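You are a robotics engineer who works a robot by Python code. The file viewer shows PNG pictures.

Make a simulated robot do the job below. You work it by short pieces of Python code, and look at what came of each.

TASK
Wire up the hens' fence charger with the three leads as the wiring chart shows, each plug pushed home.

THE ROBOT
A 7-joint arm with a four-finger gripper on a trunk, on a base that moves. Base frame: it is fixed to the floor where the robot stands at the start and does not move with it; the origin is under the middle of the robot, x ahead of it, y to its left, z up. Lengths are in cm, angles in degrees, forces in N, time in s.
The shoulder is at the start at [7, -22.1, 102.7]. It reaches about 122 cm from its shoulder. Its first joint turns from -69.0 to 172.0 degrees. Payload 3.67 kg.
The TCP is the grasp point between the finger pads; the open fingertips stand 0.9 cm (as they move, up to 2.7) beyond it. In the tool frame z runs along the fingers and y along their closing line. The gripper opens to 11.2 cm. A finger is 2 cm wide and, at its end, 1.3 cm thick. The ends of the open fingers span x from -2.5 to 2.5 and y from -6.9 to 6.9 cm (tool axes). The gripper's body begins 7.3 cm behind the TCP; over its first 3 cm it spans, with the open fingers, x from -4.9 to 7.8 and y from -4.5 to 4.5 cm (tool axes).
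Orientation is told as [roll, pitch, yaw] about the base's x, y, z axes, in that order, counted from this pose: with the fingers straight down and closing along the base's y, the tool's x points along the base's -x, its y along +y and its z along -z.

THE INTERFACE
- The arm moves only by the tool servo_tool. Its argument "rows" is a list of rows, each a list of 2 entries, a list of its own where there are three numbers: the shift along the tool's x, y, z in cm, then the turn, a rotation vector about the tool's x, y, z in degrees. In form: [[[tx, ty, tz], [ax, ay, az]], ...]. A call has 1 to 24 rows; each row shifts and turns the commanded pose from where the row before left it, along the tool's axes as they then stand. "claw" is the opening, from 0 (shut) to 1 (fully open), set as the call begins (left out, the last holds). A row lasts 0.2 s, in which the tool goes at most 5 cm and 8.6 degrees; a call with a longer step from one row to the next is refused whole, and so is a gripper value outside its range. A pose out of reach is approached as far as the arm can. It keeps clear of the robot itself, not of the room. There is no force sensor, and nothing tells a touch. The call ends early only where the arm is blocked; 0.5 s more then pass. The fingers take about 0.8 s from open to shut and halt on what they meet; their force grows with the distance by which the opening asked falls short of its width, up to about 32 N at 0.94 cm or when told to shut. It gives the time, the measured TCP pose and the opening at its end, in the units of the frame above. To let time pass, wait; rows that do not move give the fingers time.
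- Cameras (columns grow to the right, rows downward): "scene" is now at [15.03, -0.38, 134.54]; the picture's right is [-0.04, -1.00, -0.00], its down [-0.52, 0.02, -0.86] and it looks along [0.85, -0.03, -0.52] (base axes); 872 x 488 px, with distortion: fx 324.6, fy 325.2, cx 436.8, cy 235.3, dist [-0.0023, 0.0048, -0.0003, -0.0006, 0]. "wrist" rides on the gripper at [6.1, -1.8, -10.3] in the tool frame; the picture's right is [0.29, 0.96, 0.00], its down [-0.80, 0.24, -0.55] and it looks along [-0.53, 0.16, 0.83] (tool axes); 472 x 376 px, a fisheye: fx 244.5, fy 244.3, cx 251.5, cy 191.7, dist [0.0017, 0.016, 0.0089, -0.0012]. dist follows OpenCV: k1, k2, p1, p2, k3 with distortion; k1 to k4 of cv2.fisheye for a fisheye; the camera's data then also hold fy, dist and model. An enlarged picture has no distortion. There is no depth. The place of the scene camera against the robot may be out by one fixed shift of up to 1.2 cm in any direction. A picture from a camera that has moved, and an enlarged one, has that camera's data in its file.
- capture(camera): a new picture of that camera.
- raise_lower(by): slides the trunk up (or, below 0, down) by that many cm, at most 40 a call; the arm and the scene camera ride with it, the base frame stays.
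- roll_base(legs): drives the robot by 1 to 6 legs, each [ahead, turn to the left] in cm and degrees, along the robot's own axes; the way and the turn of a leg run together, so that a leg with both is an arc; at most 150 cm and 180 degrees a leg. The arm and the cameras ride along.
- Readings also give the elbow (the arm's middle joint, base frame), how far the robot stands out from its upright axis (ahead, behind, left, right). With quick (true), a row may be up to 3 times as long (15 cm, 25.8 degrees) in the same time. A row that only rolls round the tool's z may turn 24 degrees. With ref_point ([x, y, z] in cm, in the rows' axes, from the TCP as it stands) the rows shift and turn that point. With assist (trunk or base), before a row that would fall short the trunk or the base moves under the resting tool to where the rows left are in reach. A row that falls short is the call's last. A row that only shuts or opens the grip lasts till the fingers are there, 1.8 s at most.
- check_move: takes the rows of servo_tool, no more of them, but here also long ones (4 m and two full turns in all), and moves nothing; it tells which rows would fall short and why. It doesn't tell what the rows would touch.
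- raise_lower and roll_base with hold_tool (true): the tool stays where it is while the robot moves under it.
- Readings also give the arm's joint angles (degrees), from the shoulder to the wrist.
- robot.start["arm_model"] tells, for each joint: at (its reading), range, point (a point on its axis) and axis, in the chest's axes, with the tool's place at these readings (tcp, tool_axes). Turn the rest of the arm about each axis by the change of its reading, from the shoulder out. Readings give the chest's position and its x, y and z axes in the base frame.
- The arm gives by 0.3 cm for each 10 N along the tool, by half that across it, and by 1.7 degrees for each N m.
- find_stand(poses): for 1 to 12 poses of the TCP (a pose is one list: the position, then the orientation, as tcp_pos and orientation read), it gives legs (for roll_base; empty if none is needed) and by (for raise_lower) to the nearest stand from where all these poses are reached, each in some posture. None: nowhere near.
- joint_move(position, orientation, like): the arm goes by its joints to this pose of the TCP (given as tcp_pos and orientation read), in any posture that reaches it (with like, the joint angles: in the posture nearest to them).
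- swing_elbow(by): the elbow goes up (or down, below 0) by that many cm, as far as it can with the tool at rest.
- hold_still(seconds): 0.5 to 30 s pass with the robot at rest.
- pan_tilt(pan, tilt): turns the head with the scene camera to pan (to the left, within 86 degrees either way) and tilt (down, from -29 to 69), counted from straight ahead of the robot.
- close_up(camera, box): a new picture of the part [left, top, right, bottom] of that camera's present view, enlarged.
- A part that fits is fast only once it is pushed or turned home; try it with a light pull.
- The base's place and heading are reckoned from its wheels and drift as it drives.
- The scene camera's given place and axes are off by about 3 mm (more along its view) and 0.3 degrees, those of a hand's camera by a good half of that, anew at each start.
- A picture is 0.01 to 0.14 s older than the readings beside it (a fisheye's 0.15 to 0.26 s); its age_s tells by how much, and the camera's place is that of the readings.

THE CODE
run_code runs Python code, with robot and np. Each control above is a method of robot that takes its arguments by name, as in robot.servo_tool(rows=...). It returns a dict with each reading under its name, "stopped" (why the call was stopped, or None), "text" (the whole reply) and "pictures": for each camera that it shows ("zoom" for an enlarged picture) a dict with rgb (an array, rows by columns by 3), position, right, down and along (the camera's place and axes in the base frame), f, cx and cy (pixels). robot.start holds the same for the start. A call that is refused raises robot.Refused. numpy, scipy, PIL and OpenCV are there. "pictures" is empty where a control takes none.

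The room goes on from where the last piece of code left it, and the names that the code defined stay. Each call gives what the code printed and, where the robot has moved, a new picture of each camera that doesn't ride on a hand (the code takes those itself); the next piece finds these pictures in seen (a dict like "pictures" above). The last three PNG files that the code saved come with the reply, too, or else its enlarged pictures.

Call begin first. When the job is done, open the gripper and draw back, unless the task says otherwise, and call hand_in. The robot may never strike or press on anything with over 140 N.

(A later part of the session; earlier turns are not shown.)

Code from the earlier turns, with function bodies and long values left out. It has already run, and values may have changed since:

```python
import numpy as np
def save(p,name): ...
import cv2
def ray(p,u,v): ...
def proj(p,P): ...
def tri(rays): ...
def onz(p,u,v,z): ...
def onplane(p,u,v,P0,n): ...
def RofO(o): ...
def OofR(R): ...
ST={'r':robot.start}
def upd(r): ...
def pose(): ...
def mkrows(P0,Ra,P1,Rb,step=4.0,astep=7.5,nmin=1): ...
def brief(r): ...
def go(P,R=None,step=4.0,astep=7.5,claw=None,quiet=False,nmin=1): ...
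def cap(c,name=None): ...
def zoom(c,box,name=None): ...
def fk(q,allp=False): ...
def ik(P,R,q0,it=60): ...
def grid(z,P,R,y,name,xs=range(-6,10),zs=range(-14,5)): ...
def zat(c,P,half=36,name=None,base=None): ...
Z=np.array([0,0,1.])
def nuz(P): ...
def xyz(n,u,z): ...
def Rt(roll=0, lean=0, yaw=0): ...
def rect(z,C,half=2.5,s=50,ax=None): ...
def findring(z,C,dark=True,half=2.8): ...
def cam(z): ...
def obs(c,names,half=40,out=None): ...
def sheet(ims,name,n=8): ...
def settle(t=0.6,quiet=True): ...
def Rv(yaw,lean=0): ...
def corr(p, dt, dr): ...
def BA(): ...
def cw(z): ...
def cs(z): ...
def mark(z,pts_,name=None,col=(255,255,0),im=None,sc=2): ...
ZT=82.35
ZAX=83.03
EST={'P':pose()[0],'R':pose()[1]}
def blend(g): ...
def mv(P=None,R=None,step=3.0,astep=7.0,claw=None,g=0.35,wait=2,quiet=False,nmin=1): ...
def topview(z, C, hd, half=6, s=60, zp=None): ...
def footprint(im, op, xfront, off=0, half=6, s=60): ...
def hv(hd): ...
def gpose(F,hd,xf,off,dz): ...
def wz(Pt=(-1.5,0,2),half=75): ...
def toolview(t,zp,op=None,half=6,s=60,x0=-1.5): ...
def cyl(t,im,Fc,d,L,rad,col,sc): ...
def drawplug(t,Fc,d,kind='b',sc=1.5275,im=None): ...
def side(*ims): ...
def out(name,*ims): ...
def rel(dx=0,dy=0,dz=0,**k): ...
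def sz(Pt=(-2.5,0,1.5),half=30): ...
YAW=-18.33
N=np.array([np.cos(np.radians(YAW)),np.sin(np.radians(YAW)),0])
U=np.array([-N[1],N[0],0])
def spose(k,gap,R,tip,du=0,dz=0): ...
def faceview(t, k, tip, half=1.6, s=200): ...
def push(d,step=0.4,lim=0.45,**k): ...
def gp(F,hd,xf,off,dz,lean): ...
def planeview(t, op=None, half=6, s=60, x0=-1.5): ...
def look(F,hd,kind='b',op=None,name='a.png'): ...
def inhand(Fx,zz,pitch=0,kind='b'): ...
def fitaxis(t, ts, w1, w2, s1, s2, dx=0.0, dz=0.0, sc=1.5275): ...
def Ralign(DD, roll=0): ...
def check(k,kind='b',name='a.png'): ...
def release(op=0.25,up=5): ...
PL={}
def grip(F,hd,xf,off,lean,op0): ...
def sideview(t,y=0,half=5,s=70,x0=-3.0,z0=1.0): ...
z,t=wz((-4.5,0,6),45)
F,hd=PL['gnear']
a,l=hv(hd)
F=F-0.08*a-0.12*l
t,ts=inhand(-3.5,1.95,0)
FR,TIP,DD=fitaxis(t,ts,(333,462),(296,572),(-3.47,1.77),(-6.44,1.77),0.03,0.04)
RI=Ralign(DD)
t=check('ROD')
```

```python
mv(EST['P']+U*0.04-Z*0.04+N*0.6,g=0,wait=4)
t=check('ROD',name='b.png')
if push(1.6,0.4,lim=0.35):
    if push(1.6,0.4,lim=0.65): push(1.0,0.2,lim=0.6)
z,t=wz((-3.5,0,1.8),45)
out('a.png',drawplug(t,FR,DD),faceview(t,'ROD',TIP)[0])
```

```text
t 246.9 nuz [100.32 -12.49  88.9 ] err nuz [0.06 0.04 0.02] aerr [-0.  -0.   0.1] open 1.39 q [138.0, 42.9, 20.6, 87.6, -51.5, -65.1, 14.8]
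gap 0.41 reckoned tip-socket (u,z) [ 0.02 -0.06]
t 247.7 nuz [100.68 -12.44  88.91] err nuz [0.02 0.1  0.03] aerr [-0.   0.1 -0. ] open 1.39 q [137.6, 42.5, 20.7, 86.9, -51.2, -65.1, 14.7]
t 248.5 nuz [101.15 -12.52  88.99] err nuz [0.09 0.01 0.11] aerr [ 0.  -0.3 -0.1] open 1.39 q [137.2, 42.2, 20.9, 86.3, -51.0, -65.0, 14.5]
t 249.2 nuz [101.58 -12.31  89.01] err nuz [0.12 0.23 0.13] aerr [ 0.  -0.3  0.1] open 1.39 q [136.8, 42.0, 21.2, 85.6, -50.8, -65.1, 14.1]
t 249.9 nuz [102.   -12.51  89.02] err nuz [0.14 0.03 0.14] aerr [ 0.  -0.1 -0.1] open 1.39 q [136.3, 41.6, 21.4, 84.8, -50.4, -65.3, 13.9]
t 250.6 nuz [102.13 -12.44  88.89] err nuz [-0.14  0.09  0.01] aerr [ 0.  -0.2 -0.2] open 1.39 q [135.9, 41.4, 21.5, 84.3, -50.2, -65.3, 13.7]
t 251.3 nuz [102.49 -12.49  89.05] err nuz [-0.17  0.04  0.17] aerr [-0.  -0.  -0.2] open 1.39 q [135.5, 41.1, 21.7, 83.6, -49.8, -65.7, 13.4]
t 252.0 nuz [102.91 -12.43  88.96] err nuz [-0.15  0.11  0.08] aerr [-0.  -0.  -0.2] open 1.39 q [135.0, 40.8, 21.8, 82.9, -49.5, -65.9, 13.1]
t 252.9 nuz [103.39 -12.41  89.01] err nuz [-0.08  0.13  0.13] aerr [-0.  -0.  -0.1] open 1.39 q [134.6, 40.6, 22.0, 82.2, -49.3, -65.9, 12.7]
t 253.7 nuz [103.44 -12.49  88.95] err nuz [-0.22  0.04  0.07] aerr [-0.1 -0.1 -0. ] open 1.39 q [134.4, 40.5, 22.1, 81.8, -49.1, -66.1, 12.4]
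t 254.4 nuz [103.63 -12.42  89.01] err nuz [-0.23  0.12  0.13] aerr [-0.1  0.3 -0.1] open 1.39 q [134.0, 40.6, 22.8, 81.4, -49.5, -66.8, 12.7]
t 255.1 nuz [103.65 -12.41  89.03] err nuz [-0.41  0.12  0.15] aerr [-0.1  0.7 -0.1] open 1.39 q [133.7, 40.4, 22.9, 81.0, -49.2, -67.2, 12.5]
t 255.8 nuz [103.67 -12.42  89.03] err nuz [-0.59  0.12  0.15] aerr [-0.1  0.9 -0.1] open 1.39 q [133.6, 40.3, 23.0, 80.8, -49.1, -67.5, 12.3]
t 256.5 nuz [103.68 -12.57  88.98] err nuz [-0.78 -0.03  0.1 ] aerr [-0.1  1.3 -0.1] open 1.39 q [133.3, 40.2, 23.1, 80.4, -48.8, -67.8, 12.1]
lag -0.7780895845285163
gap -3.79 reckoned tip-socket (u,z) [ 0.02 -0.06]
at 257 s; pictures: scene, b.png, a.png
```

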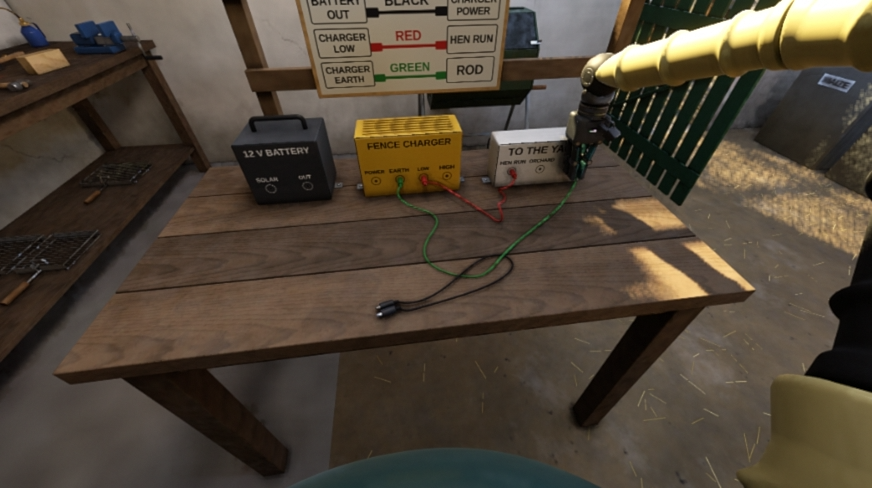

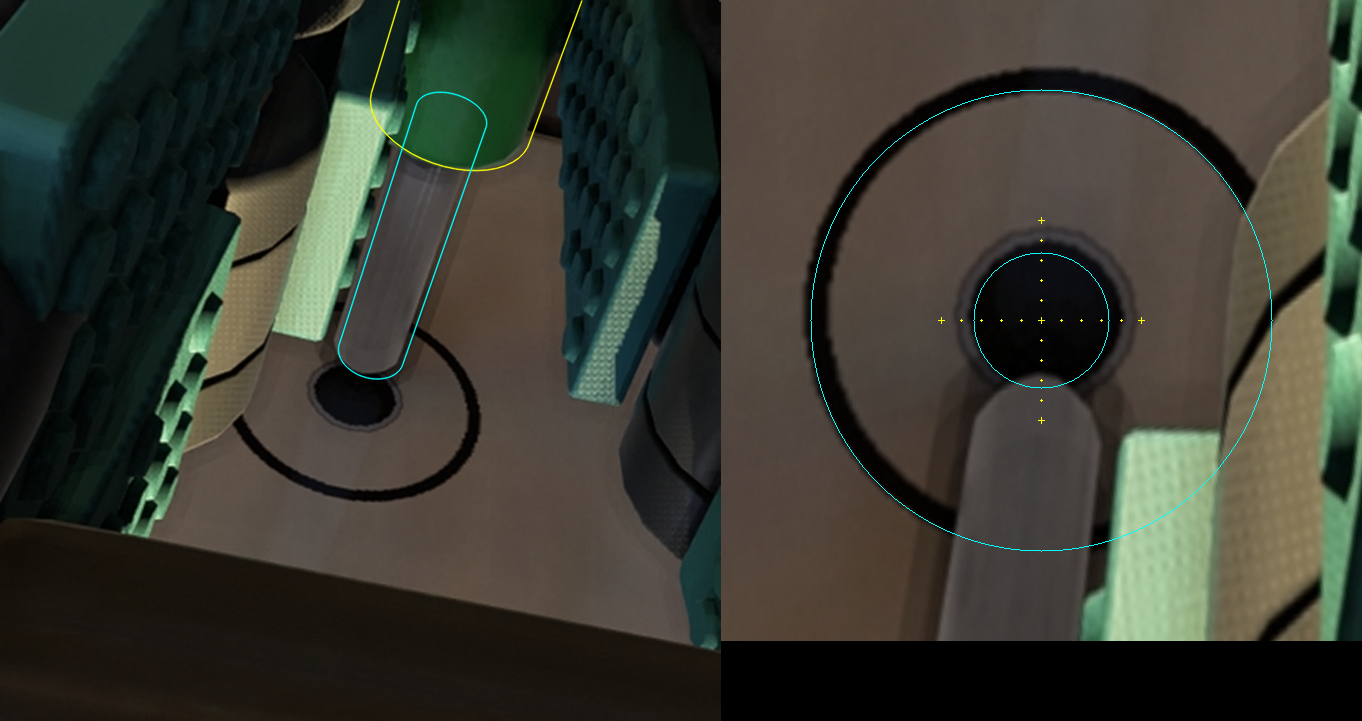

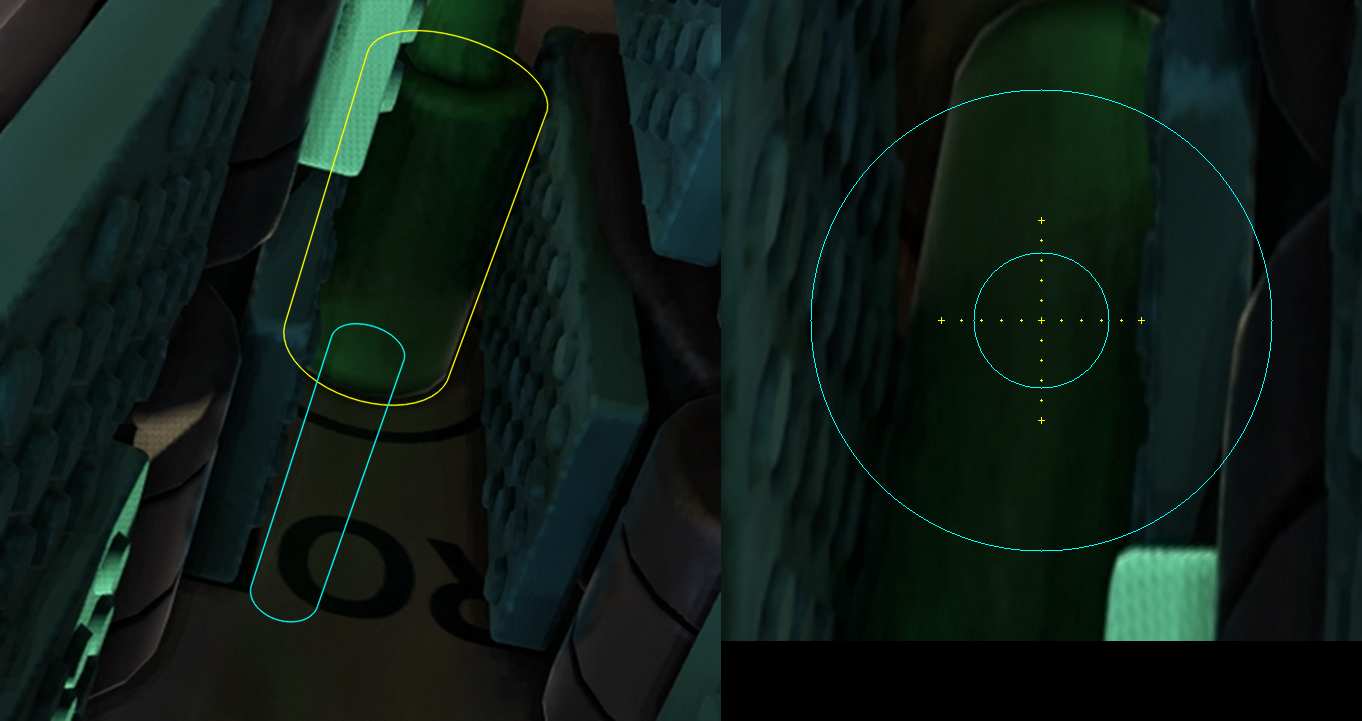

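```python
release(up=4)
z,t=wz((-4.0,0,5.8),45);save(z,'b.png')
mv(xyz(95,-10,99),Rt(0,0),wait=0,quiet=True)
mv(xyz(80,20,98),Rv(30),wait=0,quiet=True)
F,hd=PL['knear']
mv(*gp(F,hd,-3.0,-0.7,7,0),claw=0.9,wait=5)
z,t=wz((-1.0,0,9),80);i1=planeview(t)[0]
zs=zoom('scene',[360,245,530,335]);save(zs,'c.png')
out('a.png',i1,cv2.resize(z['rgb'],(721,721)))
```

```text
t 257.4 nuz [103.7  -12.46  88.92] err nuz [-0.03  0.08  0.04] aerr [-0.1  0.4 -0.1] open 1.39 q [134.0, 40.5, 22.6, 81.4, -49.3, -66.7, 12.5]
t 258.8 nuz [103.86 -12.44  88.74] err nuz [ 0.13  0.1  -0.14] aerr [ 0.  -0.1 -0.1] open 2.83 q [134.0, 40.5, 22.6, 81.5, -49.5, -66.1, 12.7]
t 260.3 nuz [103.82 -12.47  92.8 ] err nuz [ 0.03  0.03 -0.04] aerr [ 0.  -0.1 -0.1] open 2.83 q [136.2, 40.4, 23.4, 80.5, -48.9, -69.5, 12.2]
t 268.0 nuz [70.27 36.27 91.79] err nuz [-0.06  0.03  0.07] aerr [ 0.1 -0.1 -0. ] open 10.1 q [138.6, 23.2, 55.2, 128.8, -57.5, -57.4, -20.7]
at 268 s; pictures: scene, b.png, c.png, a.png
```

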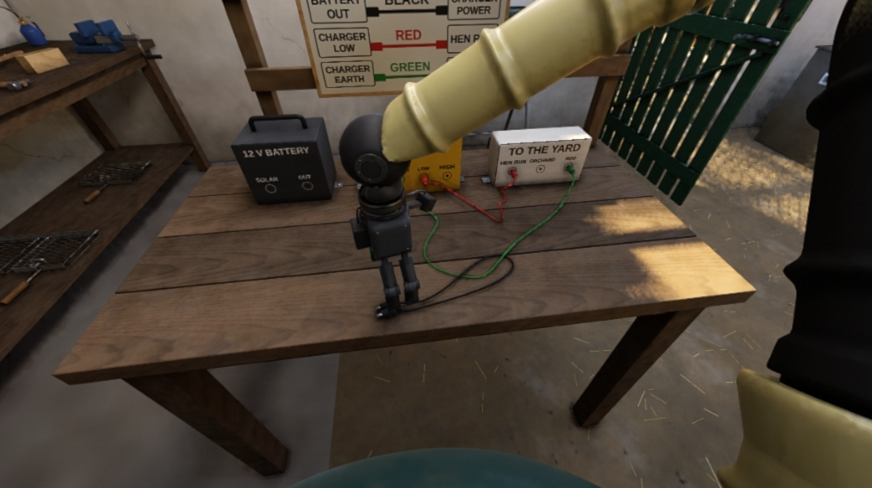

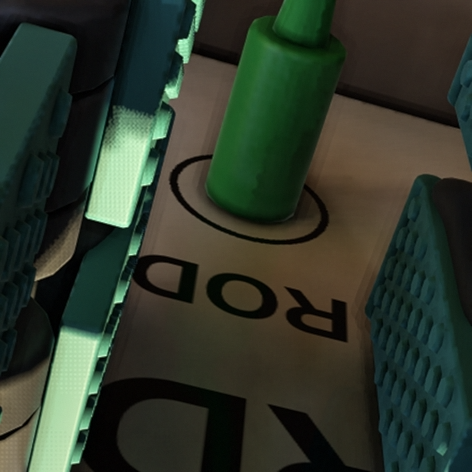

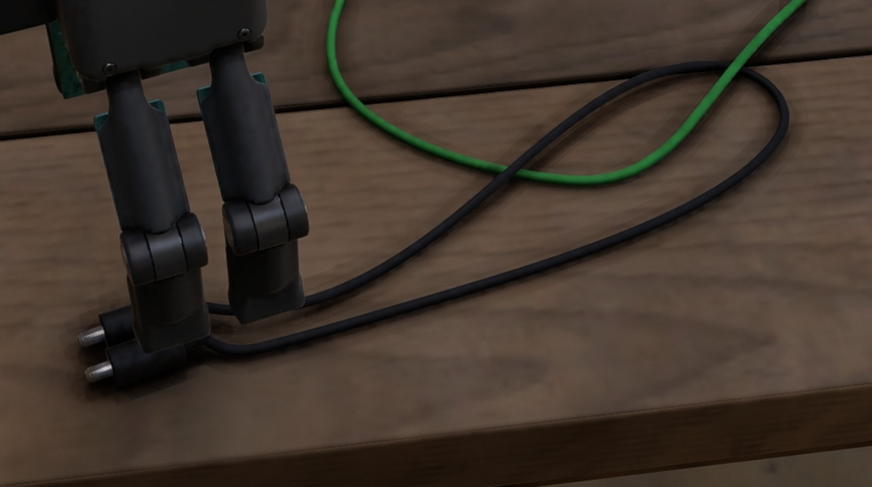

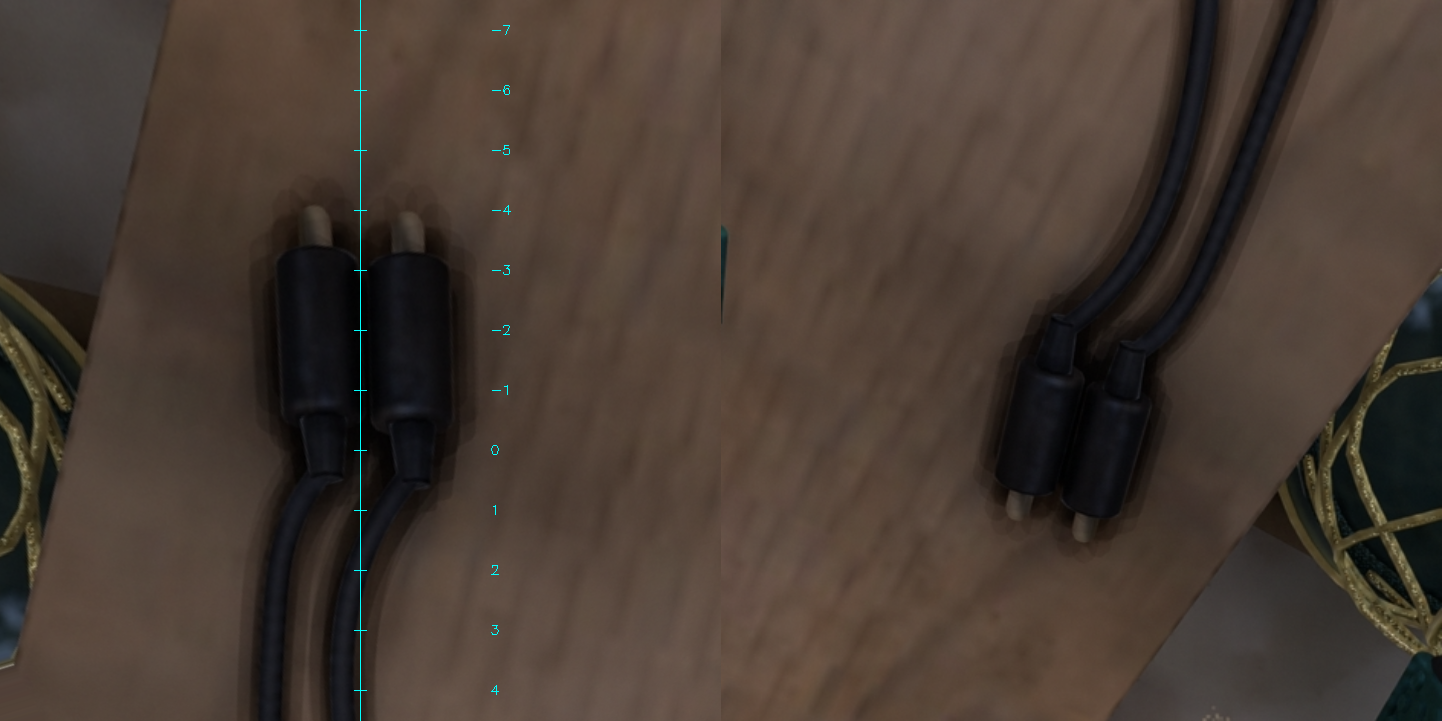

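```python
def world(t):
    P,R=EST['P'],EST['R'];z=dict(t);z['position']=P+R@t['position']
    for q in('right','down','along'): z[q]=R@t[q]
    return z
def tablemap(z,n0,u0,half=14,s=32,zp=ZT+0.25,stepg=2):
    im=rect(z,xyz(n0,u0,zp),half,s,(-U,-N)).copy();c=half*s
    im=np.clip(im.astype(float)*1.5,0,255).astype(np.uint8)
    for n in range(int(n0-half)//stepg*stepg,int(n0+half)+1,stepg):
        cv2.putText(im,str(n),(2,int(c-(n-n0)*s)+4),0,0.4,(0,255,255),1)
        for u in range(int(u0-half)//stepg*stepg,int(u0+half)+1,stepg):
            cv2.drawMarker(im,(int(c-(u-u0)*s),int(c-(n-n0)*s)),(0,255,255),cv2.MARKER_CROSS,3,1)
    for u in range(int(u0-half)//stepg*stepg,int(u0+half)+1,stepg): cv2.putText(im,str(u),(int(c-(u-u0)*s)-8,2*c-4),0,0.4,(0,255,255),1)
    return im
mv(xyz(72,27,97),Rv(90),claw=1.0,wait=5)
z,t=wz((-2,0,14),150)
out('a.png',tablemap(world(t),74,30))
```

```text
t 270.0 nuz [72.1  27.12 97.05] err nuz [0.1  0.12 0.05] aerr [-0.   0.1 -0.2] open 11.21 q [142.5, 36.0, 54.0, 129.5, -56.4, -66.9, -34.7]
Traceback (most recent call last):
  File "code49", line 16, in <module>
    z,t=wz((-2,0,14),150)
        ~~^^^^^^^^^^^^^^^
  File "code22", line 8, in wz
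    z=zoom('wrist',[u-half,v-half,u+half,v+half])
  File "code5", line 37, in zoom
    p=robot.close_up(camera=c,box=[float(b) for b in box])['pictures']['zoom']
      ~~~~~~~~~~~~~~^^^^^^^^^^^^^^^^^^^^^^^^^^^^^^^^^^^^^^
Refused: -26.045156949684767 is not a number from 0 to 376
at 270 s; pictures: scene
```

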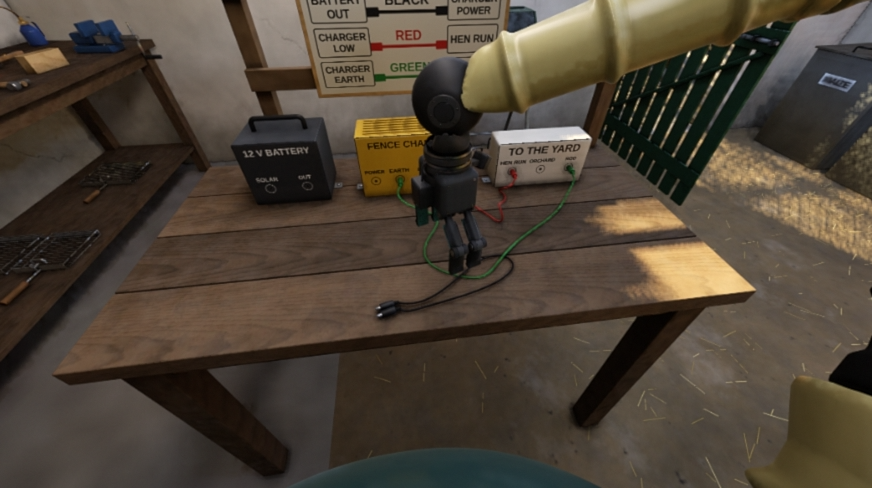

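```python
z,t=wz((-3,0,14),125)
out('a.png',tablemap(world(t),74,30))
```

```text
at 270 s; pictures: a.png
```

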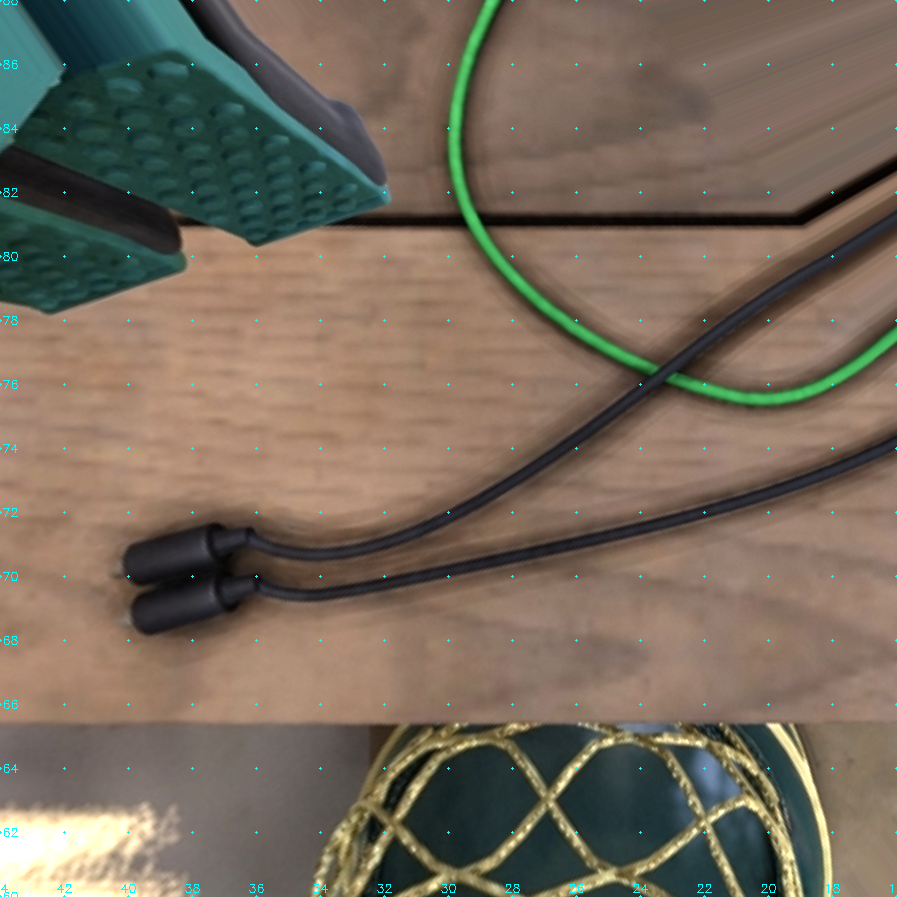

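```python
Rc=Rt(0,0,123)
mv(xyz(73.85,26.7,89),Rc,claw=0.1,wait=3)
mv(xyz(73.85,26.7,86.0),Rc,wait=5)
z,t=wz((0,0,3),85)
ZAX0=ZAX;ZAX=ZT+0.25
im=planeview(t,1.1,x0=0)[0];ZAX=ZAX0
out('a.png',np.clip(im*1.5,0,255).astype(np.uint8),np.clip(cv2.resize(z['rgb'],(721,721))*1.5,0,255).astype(np.uint8))
zs=zat('scene',xyz(73.85,26.7,83),45,'b.png')
```

```text
t 271.5 nuz [73.92 26.68 88.89] err nuz [ 0.07 -0.02 -0.11] aerr [-0.2  0.1  0.1] open 1.11 q [134.5, 35.4, 51.9, 130.1, -66.3, -62.8, -45.7]
t 273.1 nuz [73.95 26.61 86.01] err nuz [ 0.1  -0.09  0.01] aerr [ 0.1 -0.1 -0.1] open 1.11 q [132.8, 34.6, 49.8, 130.8, -69.3, -59.7, -44.2]
at 273 s; pictures: scene, a.png, b.png
```

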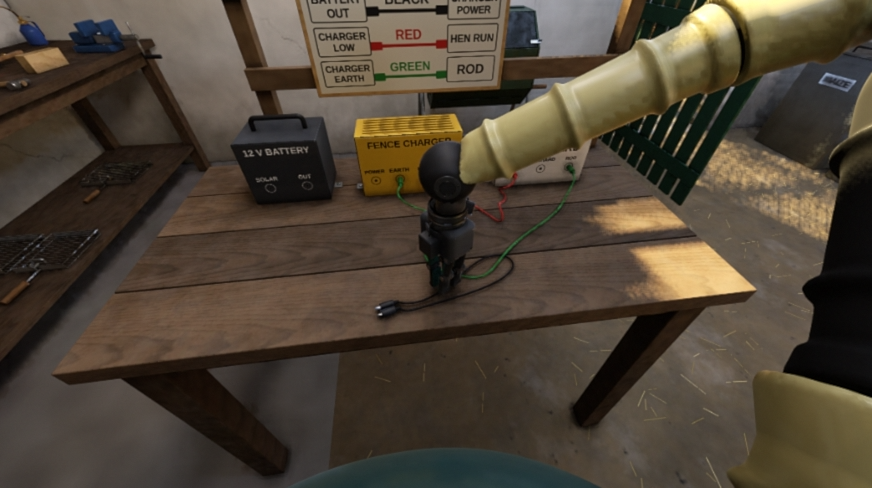

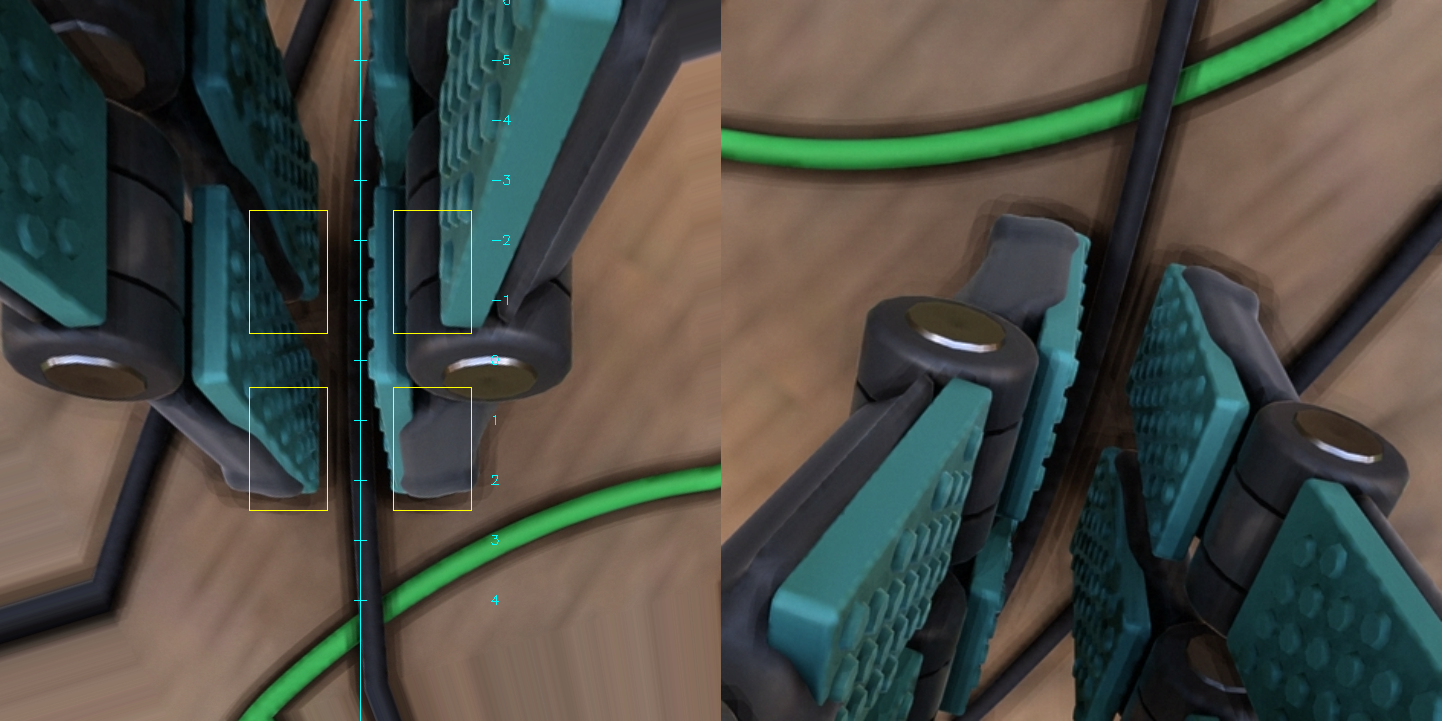

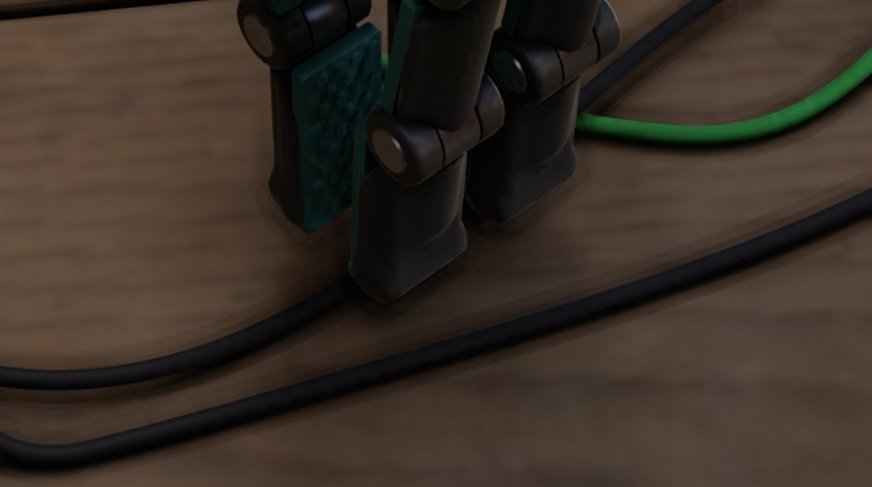

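```python
mv(xyz(73.85,26.7,84.78),wait=3,step=0.7)
mv(claw=0.0,wait=5,g=0)
mv(EST['P']+Z*1.0,wait=2,step=0.5)
mv(xyz(77.5,29.0,86.2),Rt(0,0,105),step=0.6,astep=2.5,wait=3)
zs=zat('scene',xyz(73,34,83),70,'b.png')
```

```text
t 274.1 nuz [73.76 26.74 84.75] err nuz [-0.09  0.04 -0.03] aerr [ 0.  -0.1 -0. ] open 1.11 q [132.1, 34.1, 49.0, 131.0, -70.6, -58.6, -43.5]
t 275.7 nuz [73.76 26.7  84.74] err nuz [-0.05 -0.01 -0.03] aerr [ 0.1  0.  -0. ] open 0.31 q [132.1, 34.1, 49.0, 131.0, -70.6, -58.6, -43.6]
t 276.9 nuz [73.83 26.69 85.76] err nuz [ 0.01 -0.02 -0.01] aerr [ 0.1  0.  -0. ] open 0.31 q [132.9, 34.4, 49.4, 130.8, -69.3, -59.3, -44.2]
t 279.5 nuz [77.44 28.92 86.21] err nuz [-0.06 -0.08  0.01] aerr [0.1 0.2 0.1] open 0.31 q [132.3, 30.3, 48.9, 125.2, -66.0, -58.3, -29.8]
at 280 s; pictures: scene, b.png
```

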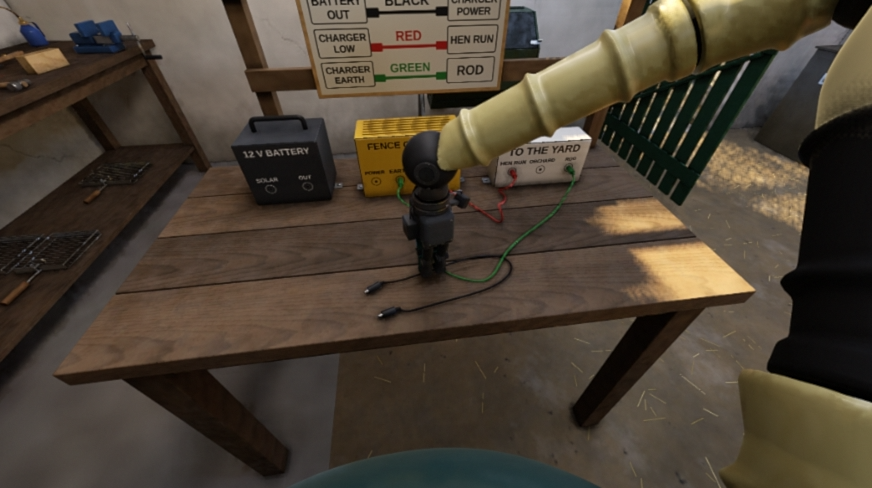

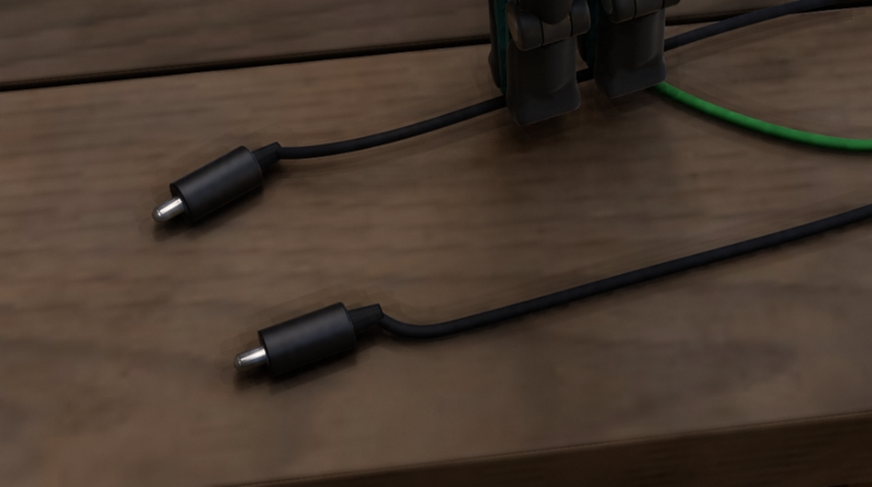

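```python
mv(xyz(78.5,30.5,85.5),step=0.5,wait=2)
mv(claw=0.12,wait=5)
mv(EST['P']+Z*7,step=2,wait=3)
mv(xyz(76,37,92),Rt(0,0,112),claw=0.7,wait=5)
z,t=wz((-3,0,9),110)
out('a.png',tablemap(world(t),74,39,8,55,ZAX,1))
```

```text
t 280.9 nuz [78.47 30.5  85.44] err nuz [-0.03 -0.   -0.06] aerr [0.1 0.2 0.1] open 0.31 q [131.0, 28.2, 49.4, 123.3, -65.8, -57.8, -29.5]
t 282.4 nuz [78.49 30.49 85.41] err nuz [ 0.   -0.01 -0.07] aerr [0.1 0.1 0.1] open 1.34 q [131.0, 28.2, 49.4, 123.3, -65.8, -57.7, -29.6]
t 283.9 nuz [78.54 30.44 92.68] err nuz [ 0.05 -0.05  0.23] aerr [0.  0.1 0. ] open 1.34 q [135.1, 30.3, 53.2, 121.8, -59.8, -63.8, -32.9]
t 285.7 nuz [76.09 36.84 91.9 ] err nuz [ 0.09 -0.16 -0.1 ] aerr [-0.1 -0.1  0. ] open 7.84 q [133.9, 23.5, 56.8, 121.8, -59.2, -61.8, -33.0]
at 286 s; pictures: scene, a.png
```

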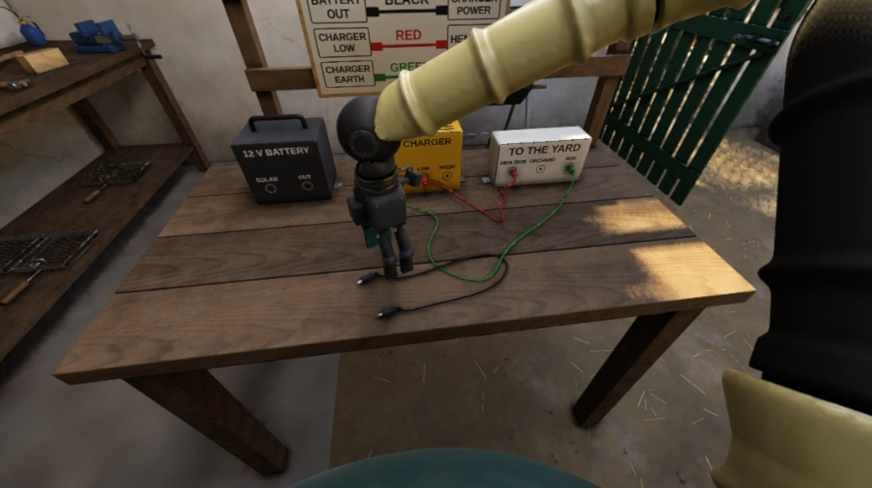

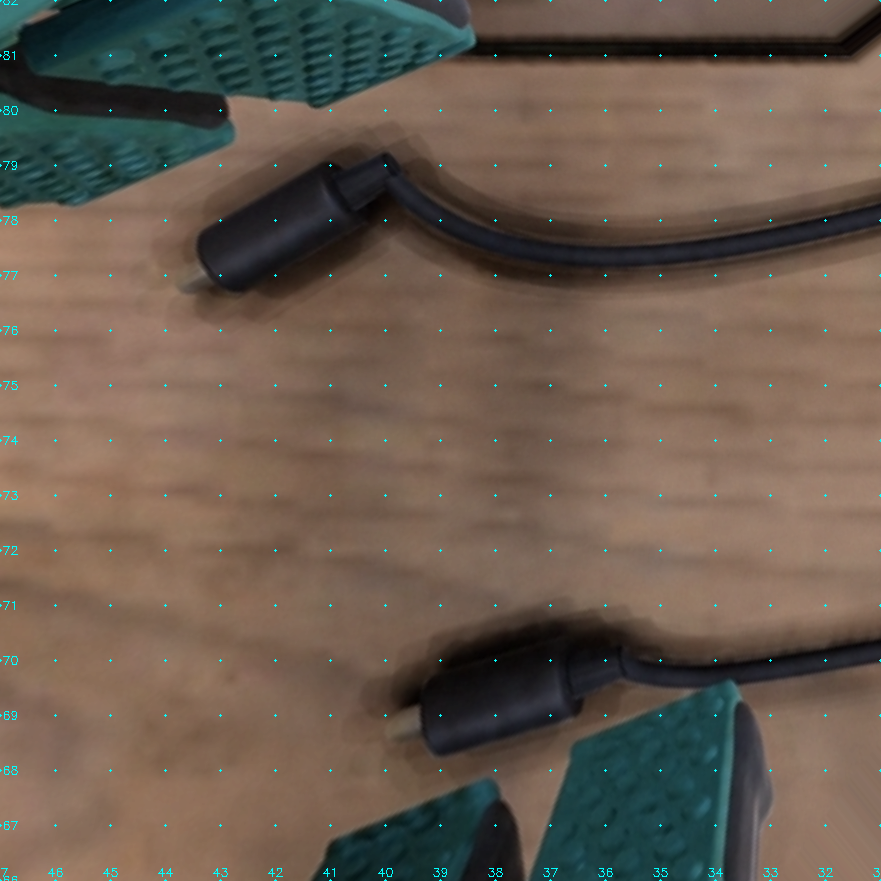

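```python
F=xyz(77.25,42.9,ZAX);hd=YAW+112
def look(F,hd,kind='k',op=None,name='a.png',gain=1.6):
    z,t=wz((-1.0,0,2.5),85);im,z,fr=planeview(t,op or ST['r']['opening'])
    br=lambda i:np.clip(i*gain,0,255).astype(np.uint8)
    out(name,br(im),br(drawplug(z,F,hv(hd)[0],kind)));return fr
mv(*gp(F,hd,-3.0,0.7,4,2),claw=0.45,quiet=True)
mv(*gp(F,hd,-3.0,0.7,1.2,2),wait=5)
fr=look(F,YAW+119.4)
```

```text
t 287.9 nuz [77.8  39.75 85.91] err nuz [ 0.05 -0.04 -0.1 ] aerr [-0.2 -0.2  0. ] open 5.03 q [128.4, 19.6, 55.0, 119.2, -62.7, -56.6, -31.4]
at 288 s; pictures: scene, a.png
```

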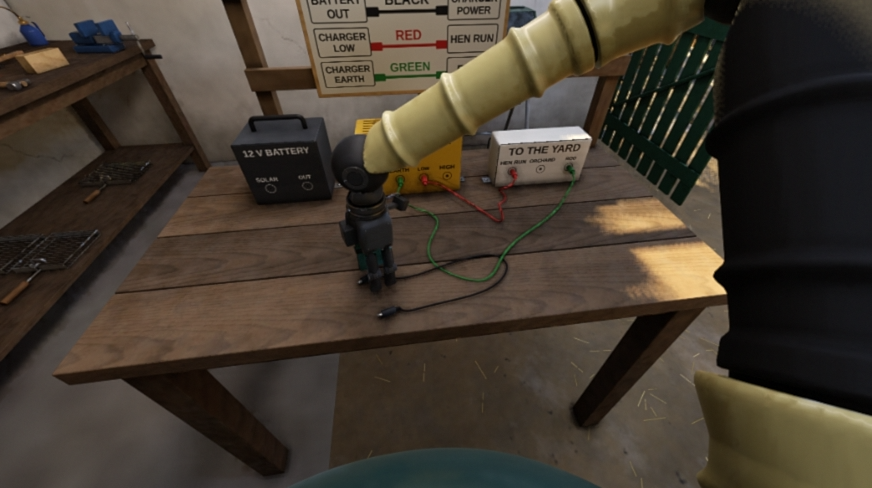

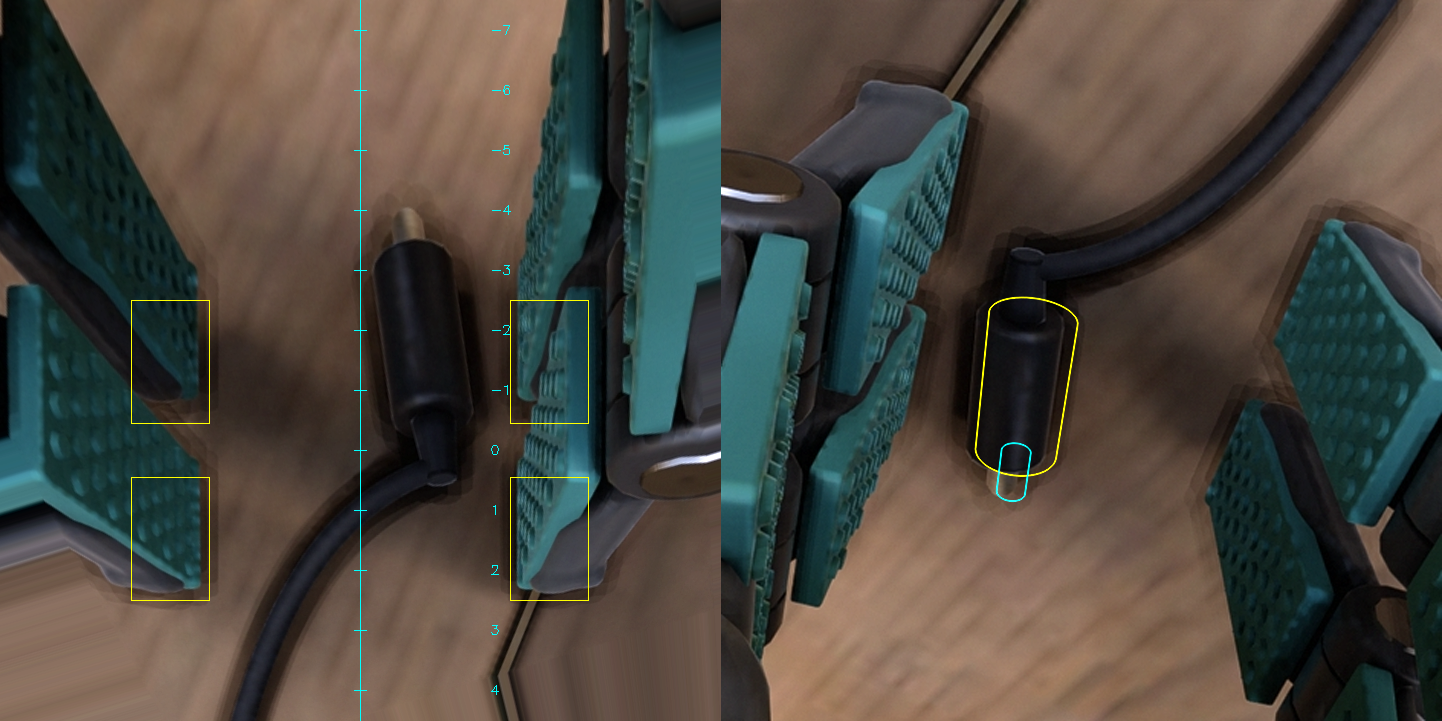

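```python
mv(*gp(F,hd,-3.0,0.55,0.08,2),wait=3,step=0.7)
mv(*gp(F,hd,-3.0,0.45,0.08,2),claw=0.32,wait=3,g=0.2)
mv(*gp(F,hd,-3.0,0.25,0.08,2),claw=0.23,wait=3,g=0.2)
mv(*gp(F,hd,-3.0,0.1,0.08,2),claw=0.16,wait=4,g=0.2)
fr=look(F,hd)
```

```text
t 289.4 nuz [77.78 39.74 84.87] err nuz [-0.11 -0.12 -0.02] aerr [0.1 0.  0. ] open 5.03 q [127.3, 19.8, 54.9, 119.3, -64.0, -55.9, -30.8]
t 290.2 nuz [77.9  39.85 84.83] err nuz [-0.08 -0.04 -0.06] aerr [0.1 0.  0. ] open 3.56 q [127.2, 19.7, 54.9, 119.1, -63.9, -55.9, -31.0]
t 291.1 nuz [78.13 39.98 84.92] err nuz [-0.04  0.01  0.03] aerr [0.  0.2 0. ] open 2.57 q [127.1, 19.4, 54.9, 118.7, -63.7, -56.2, -31.2]
t 292.3 nuz [78.41 40.04 84.82] err nuz [ 0.1   0.02 -0.07] aerr [ 0.1  0.1 -0.1] open 1.76 q [127.1, 19.4, 54.8, 118.4, -63.6, -56.2, -31.4]
at 292 s; pictures: scene, a.png
```

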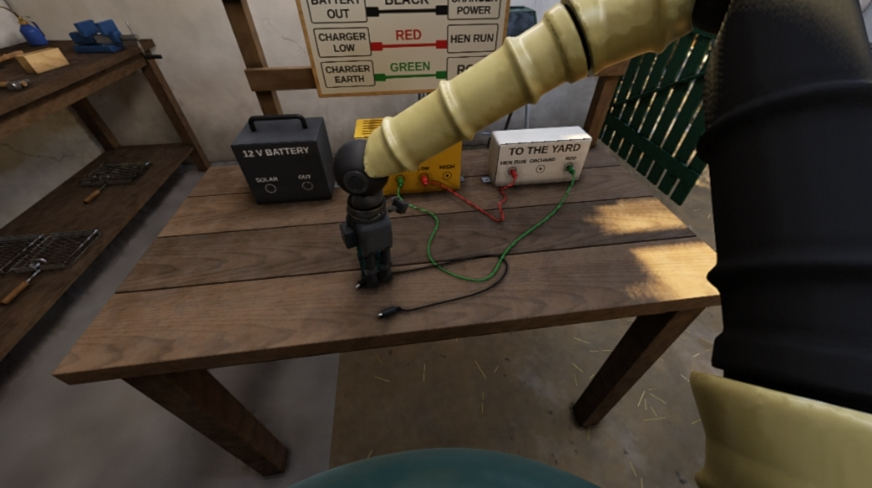

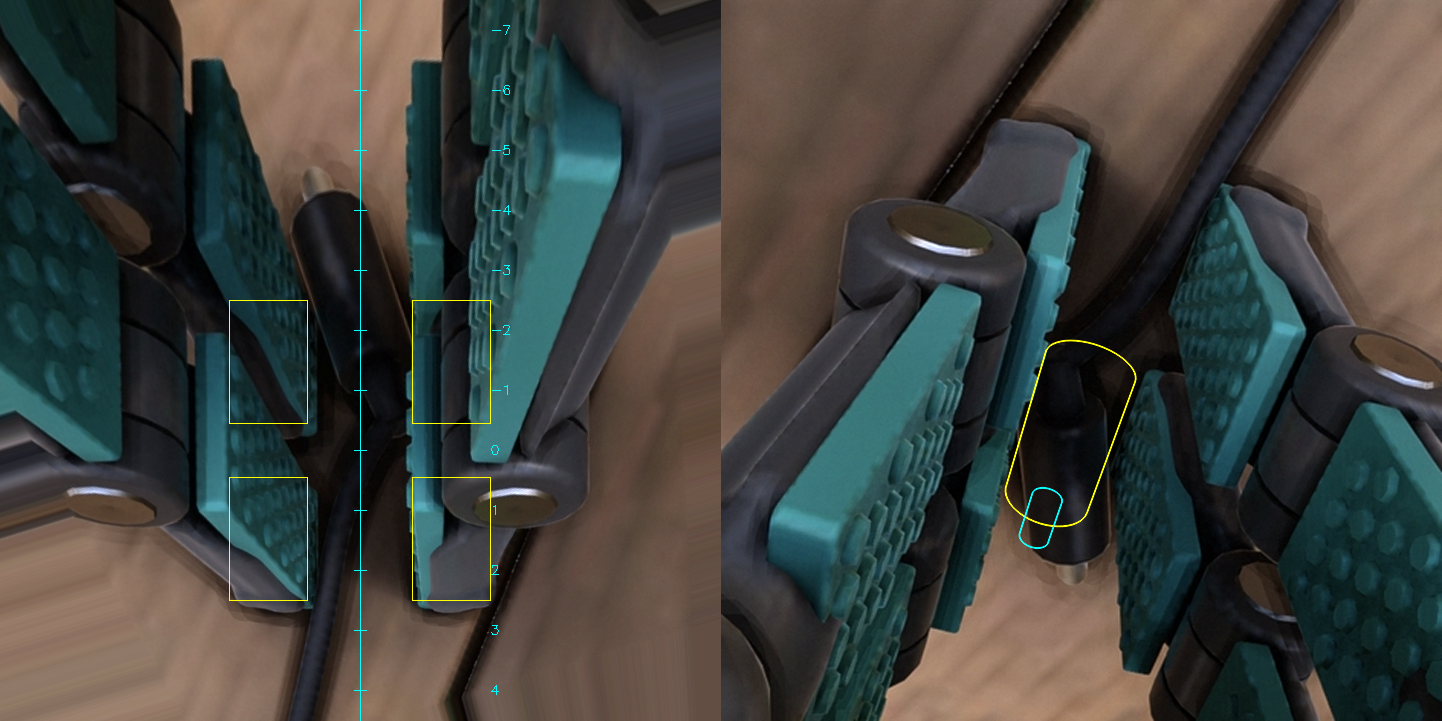

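```python
rel(dx=-0.4,wait=3,g=0.1)
mv(claw=0.0,wait=6,g=0)
fr=look(F+0.6*hv(hd)[0],hd,name='b.png')
mv(EST['P']+Z*3,step=1.0,wait=2)
mv(xyz(82,40,90),Rt(0,0,95),wait=5,step=2)
def br(i,g=1.7): return np.clip(i*g,0,255).astype(np.uint8)
def inhand(Fx,zz,pitch=0,kind='k'):
    d=[-np.cos(np.radians(pitch)),0,np.sin(np.radians(pitch))]
    z,t=wz((-2.5,0,1.9),50);zs,ts=sz()
    print('scene cam in tool',ts['position'])
    t['rgb']=br(t['rgb'],2.0)
    out('a.png',drawplug(t,[Fx,0,zz],d,kind),br(sideview(ts)));return t,ts
t,ts=inhand(-3.7,2.0,2)
```

```text
t 293.6 nuz [78.25 40.43 84.95] err nuz [0.07 0.03 0.06] aerr [-0.1  0.   0. ] open 1.76 q [127.1, 19.0, 55.0, 118.4, -63.4, -56.1, -31.1]
t 295.5 nuz [78.25 40.38 84.93] err nuz [ 0.07 -0.02  0.04] aerr [-0.   0.1 -0.1] open 1.4 q [127.1, 19.0, 54.9, 118.4, -63.5, -56.1, -31.1]
t 296.6 nuz [78.28 40.25 87.84] err nuz [ 0.1  -0.15 -0.05] aerr [ 0.1  0.1 -0.1] open 1.4 q [129.1, 19.8, 56.3, 117.9, -60.7, -58.2, -32.7]
t 298.3 nuz [82.01 40.1  90.12] err nuz [0.01 0.1  0.12] aerr [-0.3 -0.3 -0.1] open 1.4 q [131.7, 17.7, 53.8, 113.0, -57.1, -59.9, -21.0]
scene cam in tool [  2.724  48.334 -43.131]
at 298 s; pictures: scene, b.png, a.png
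```

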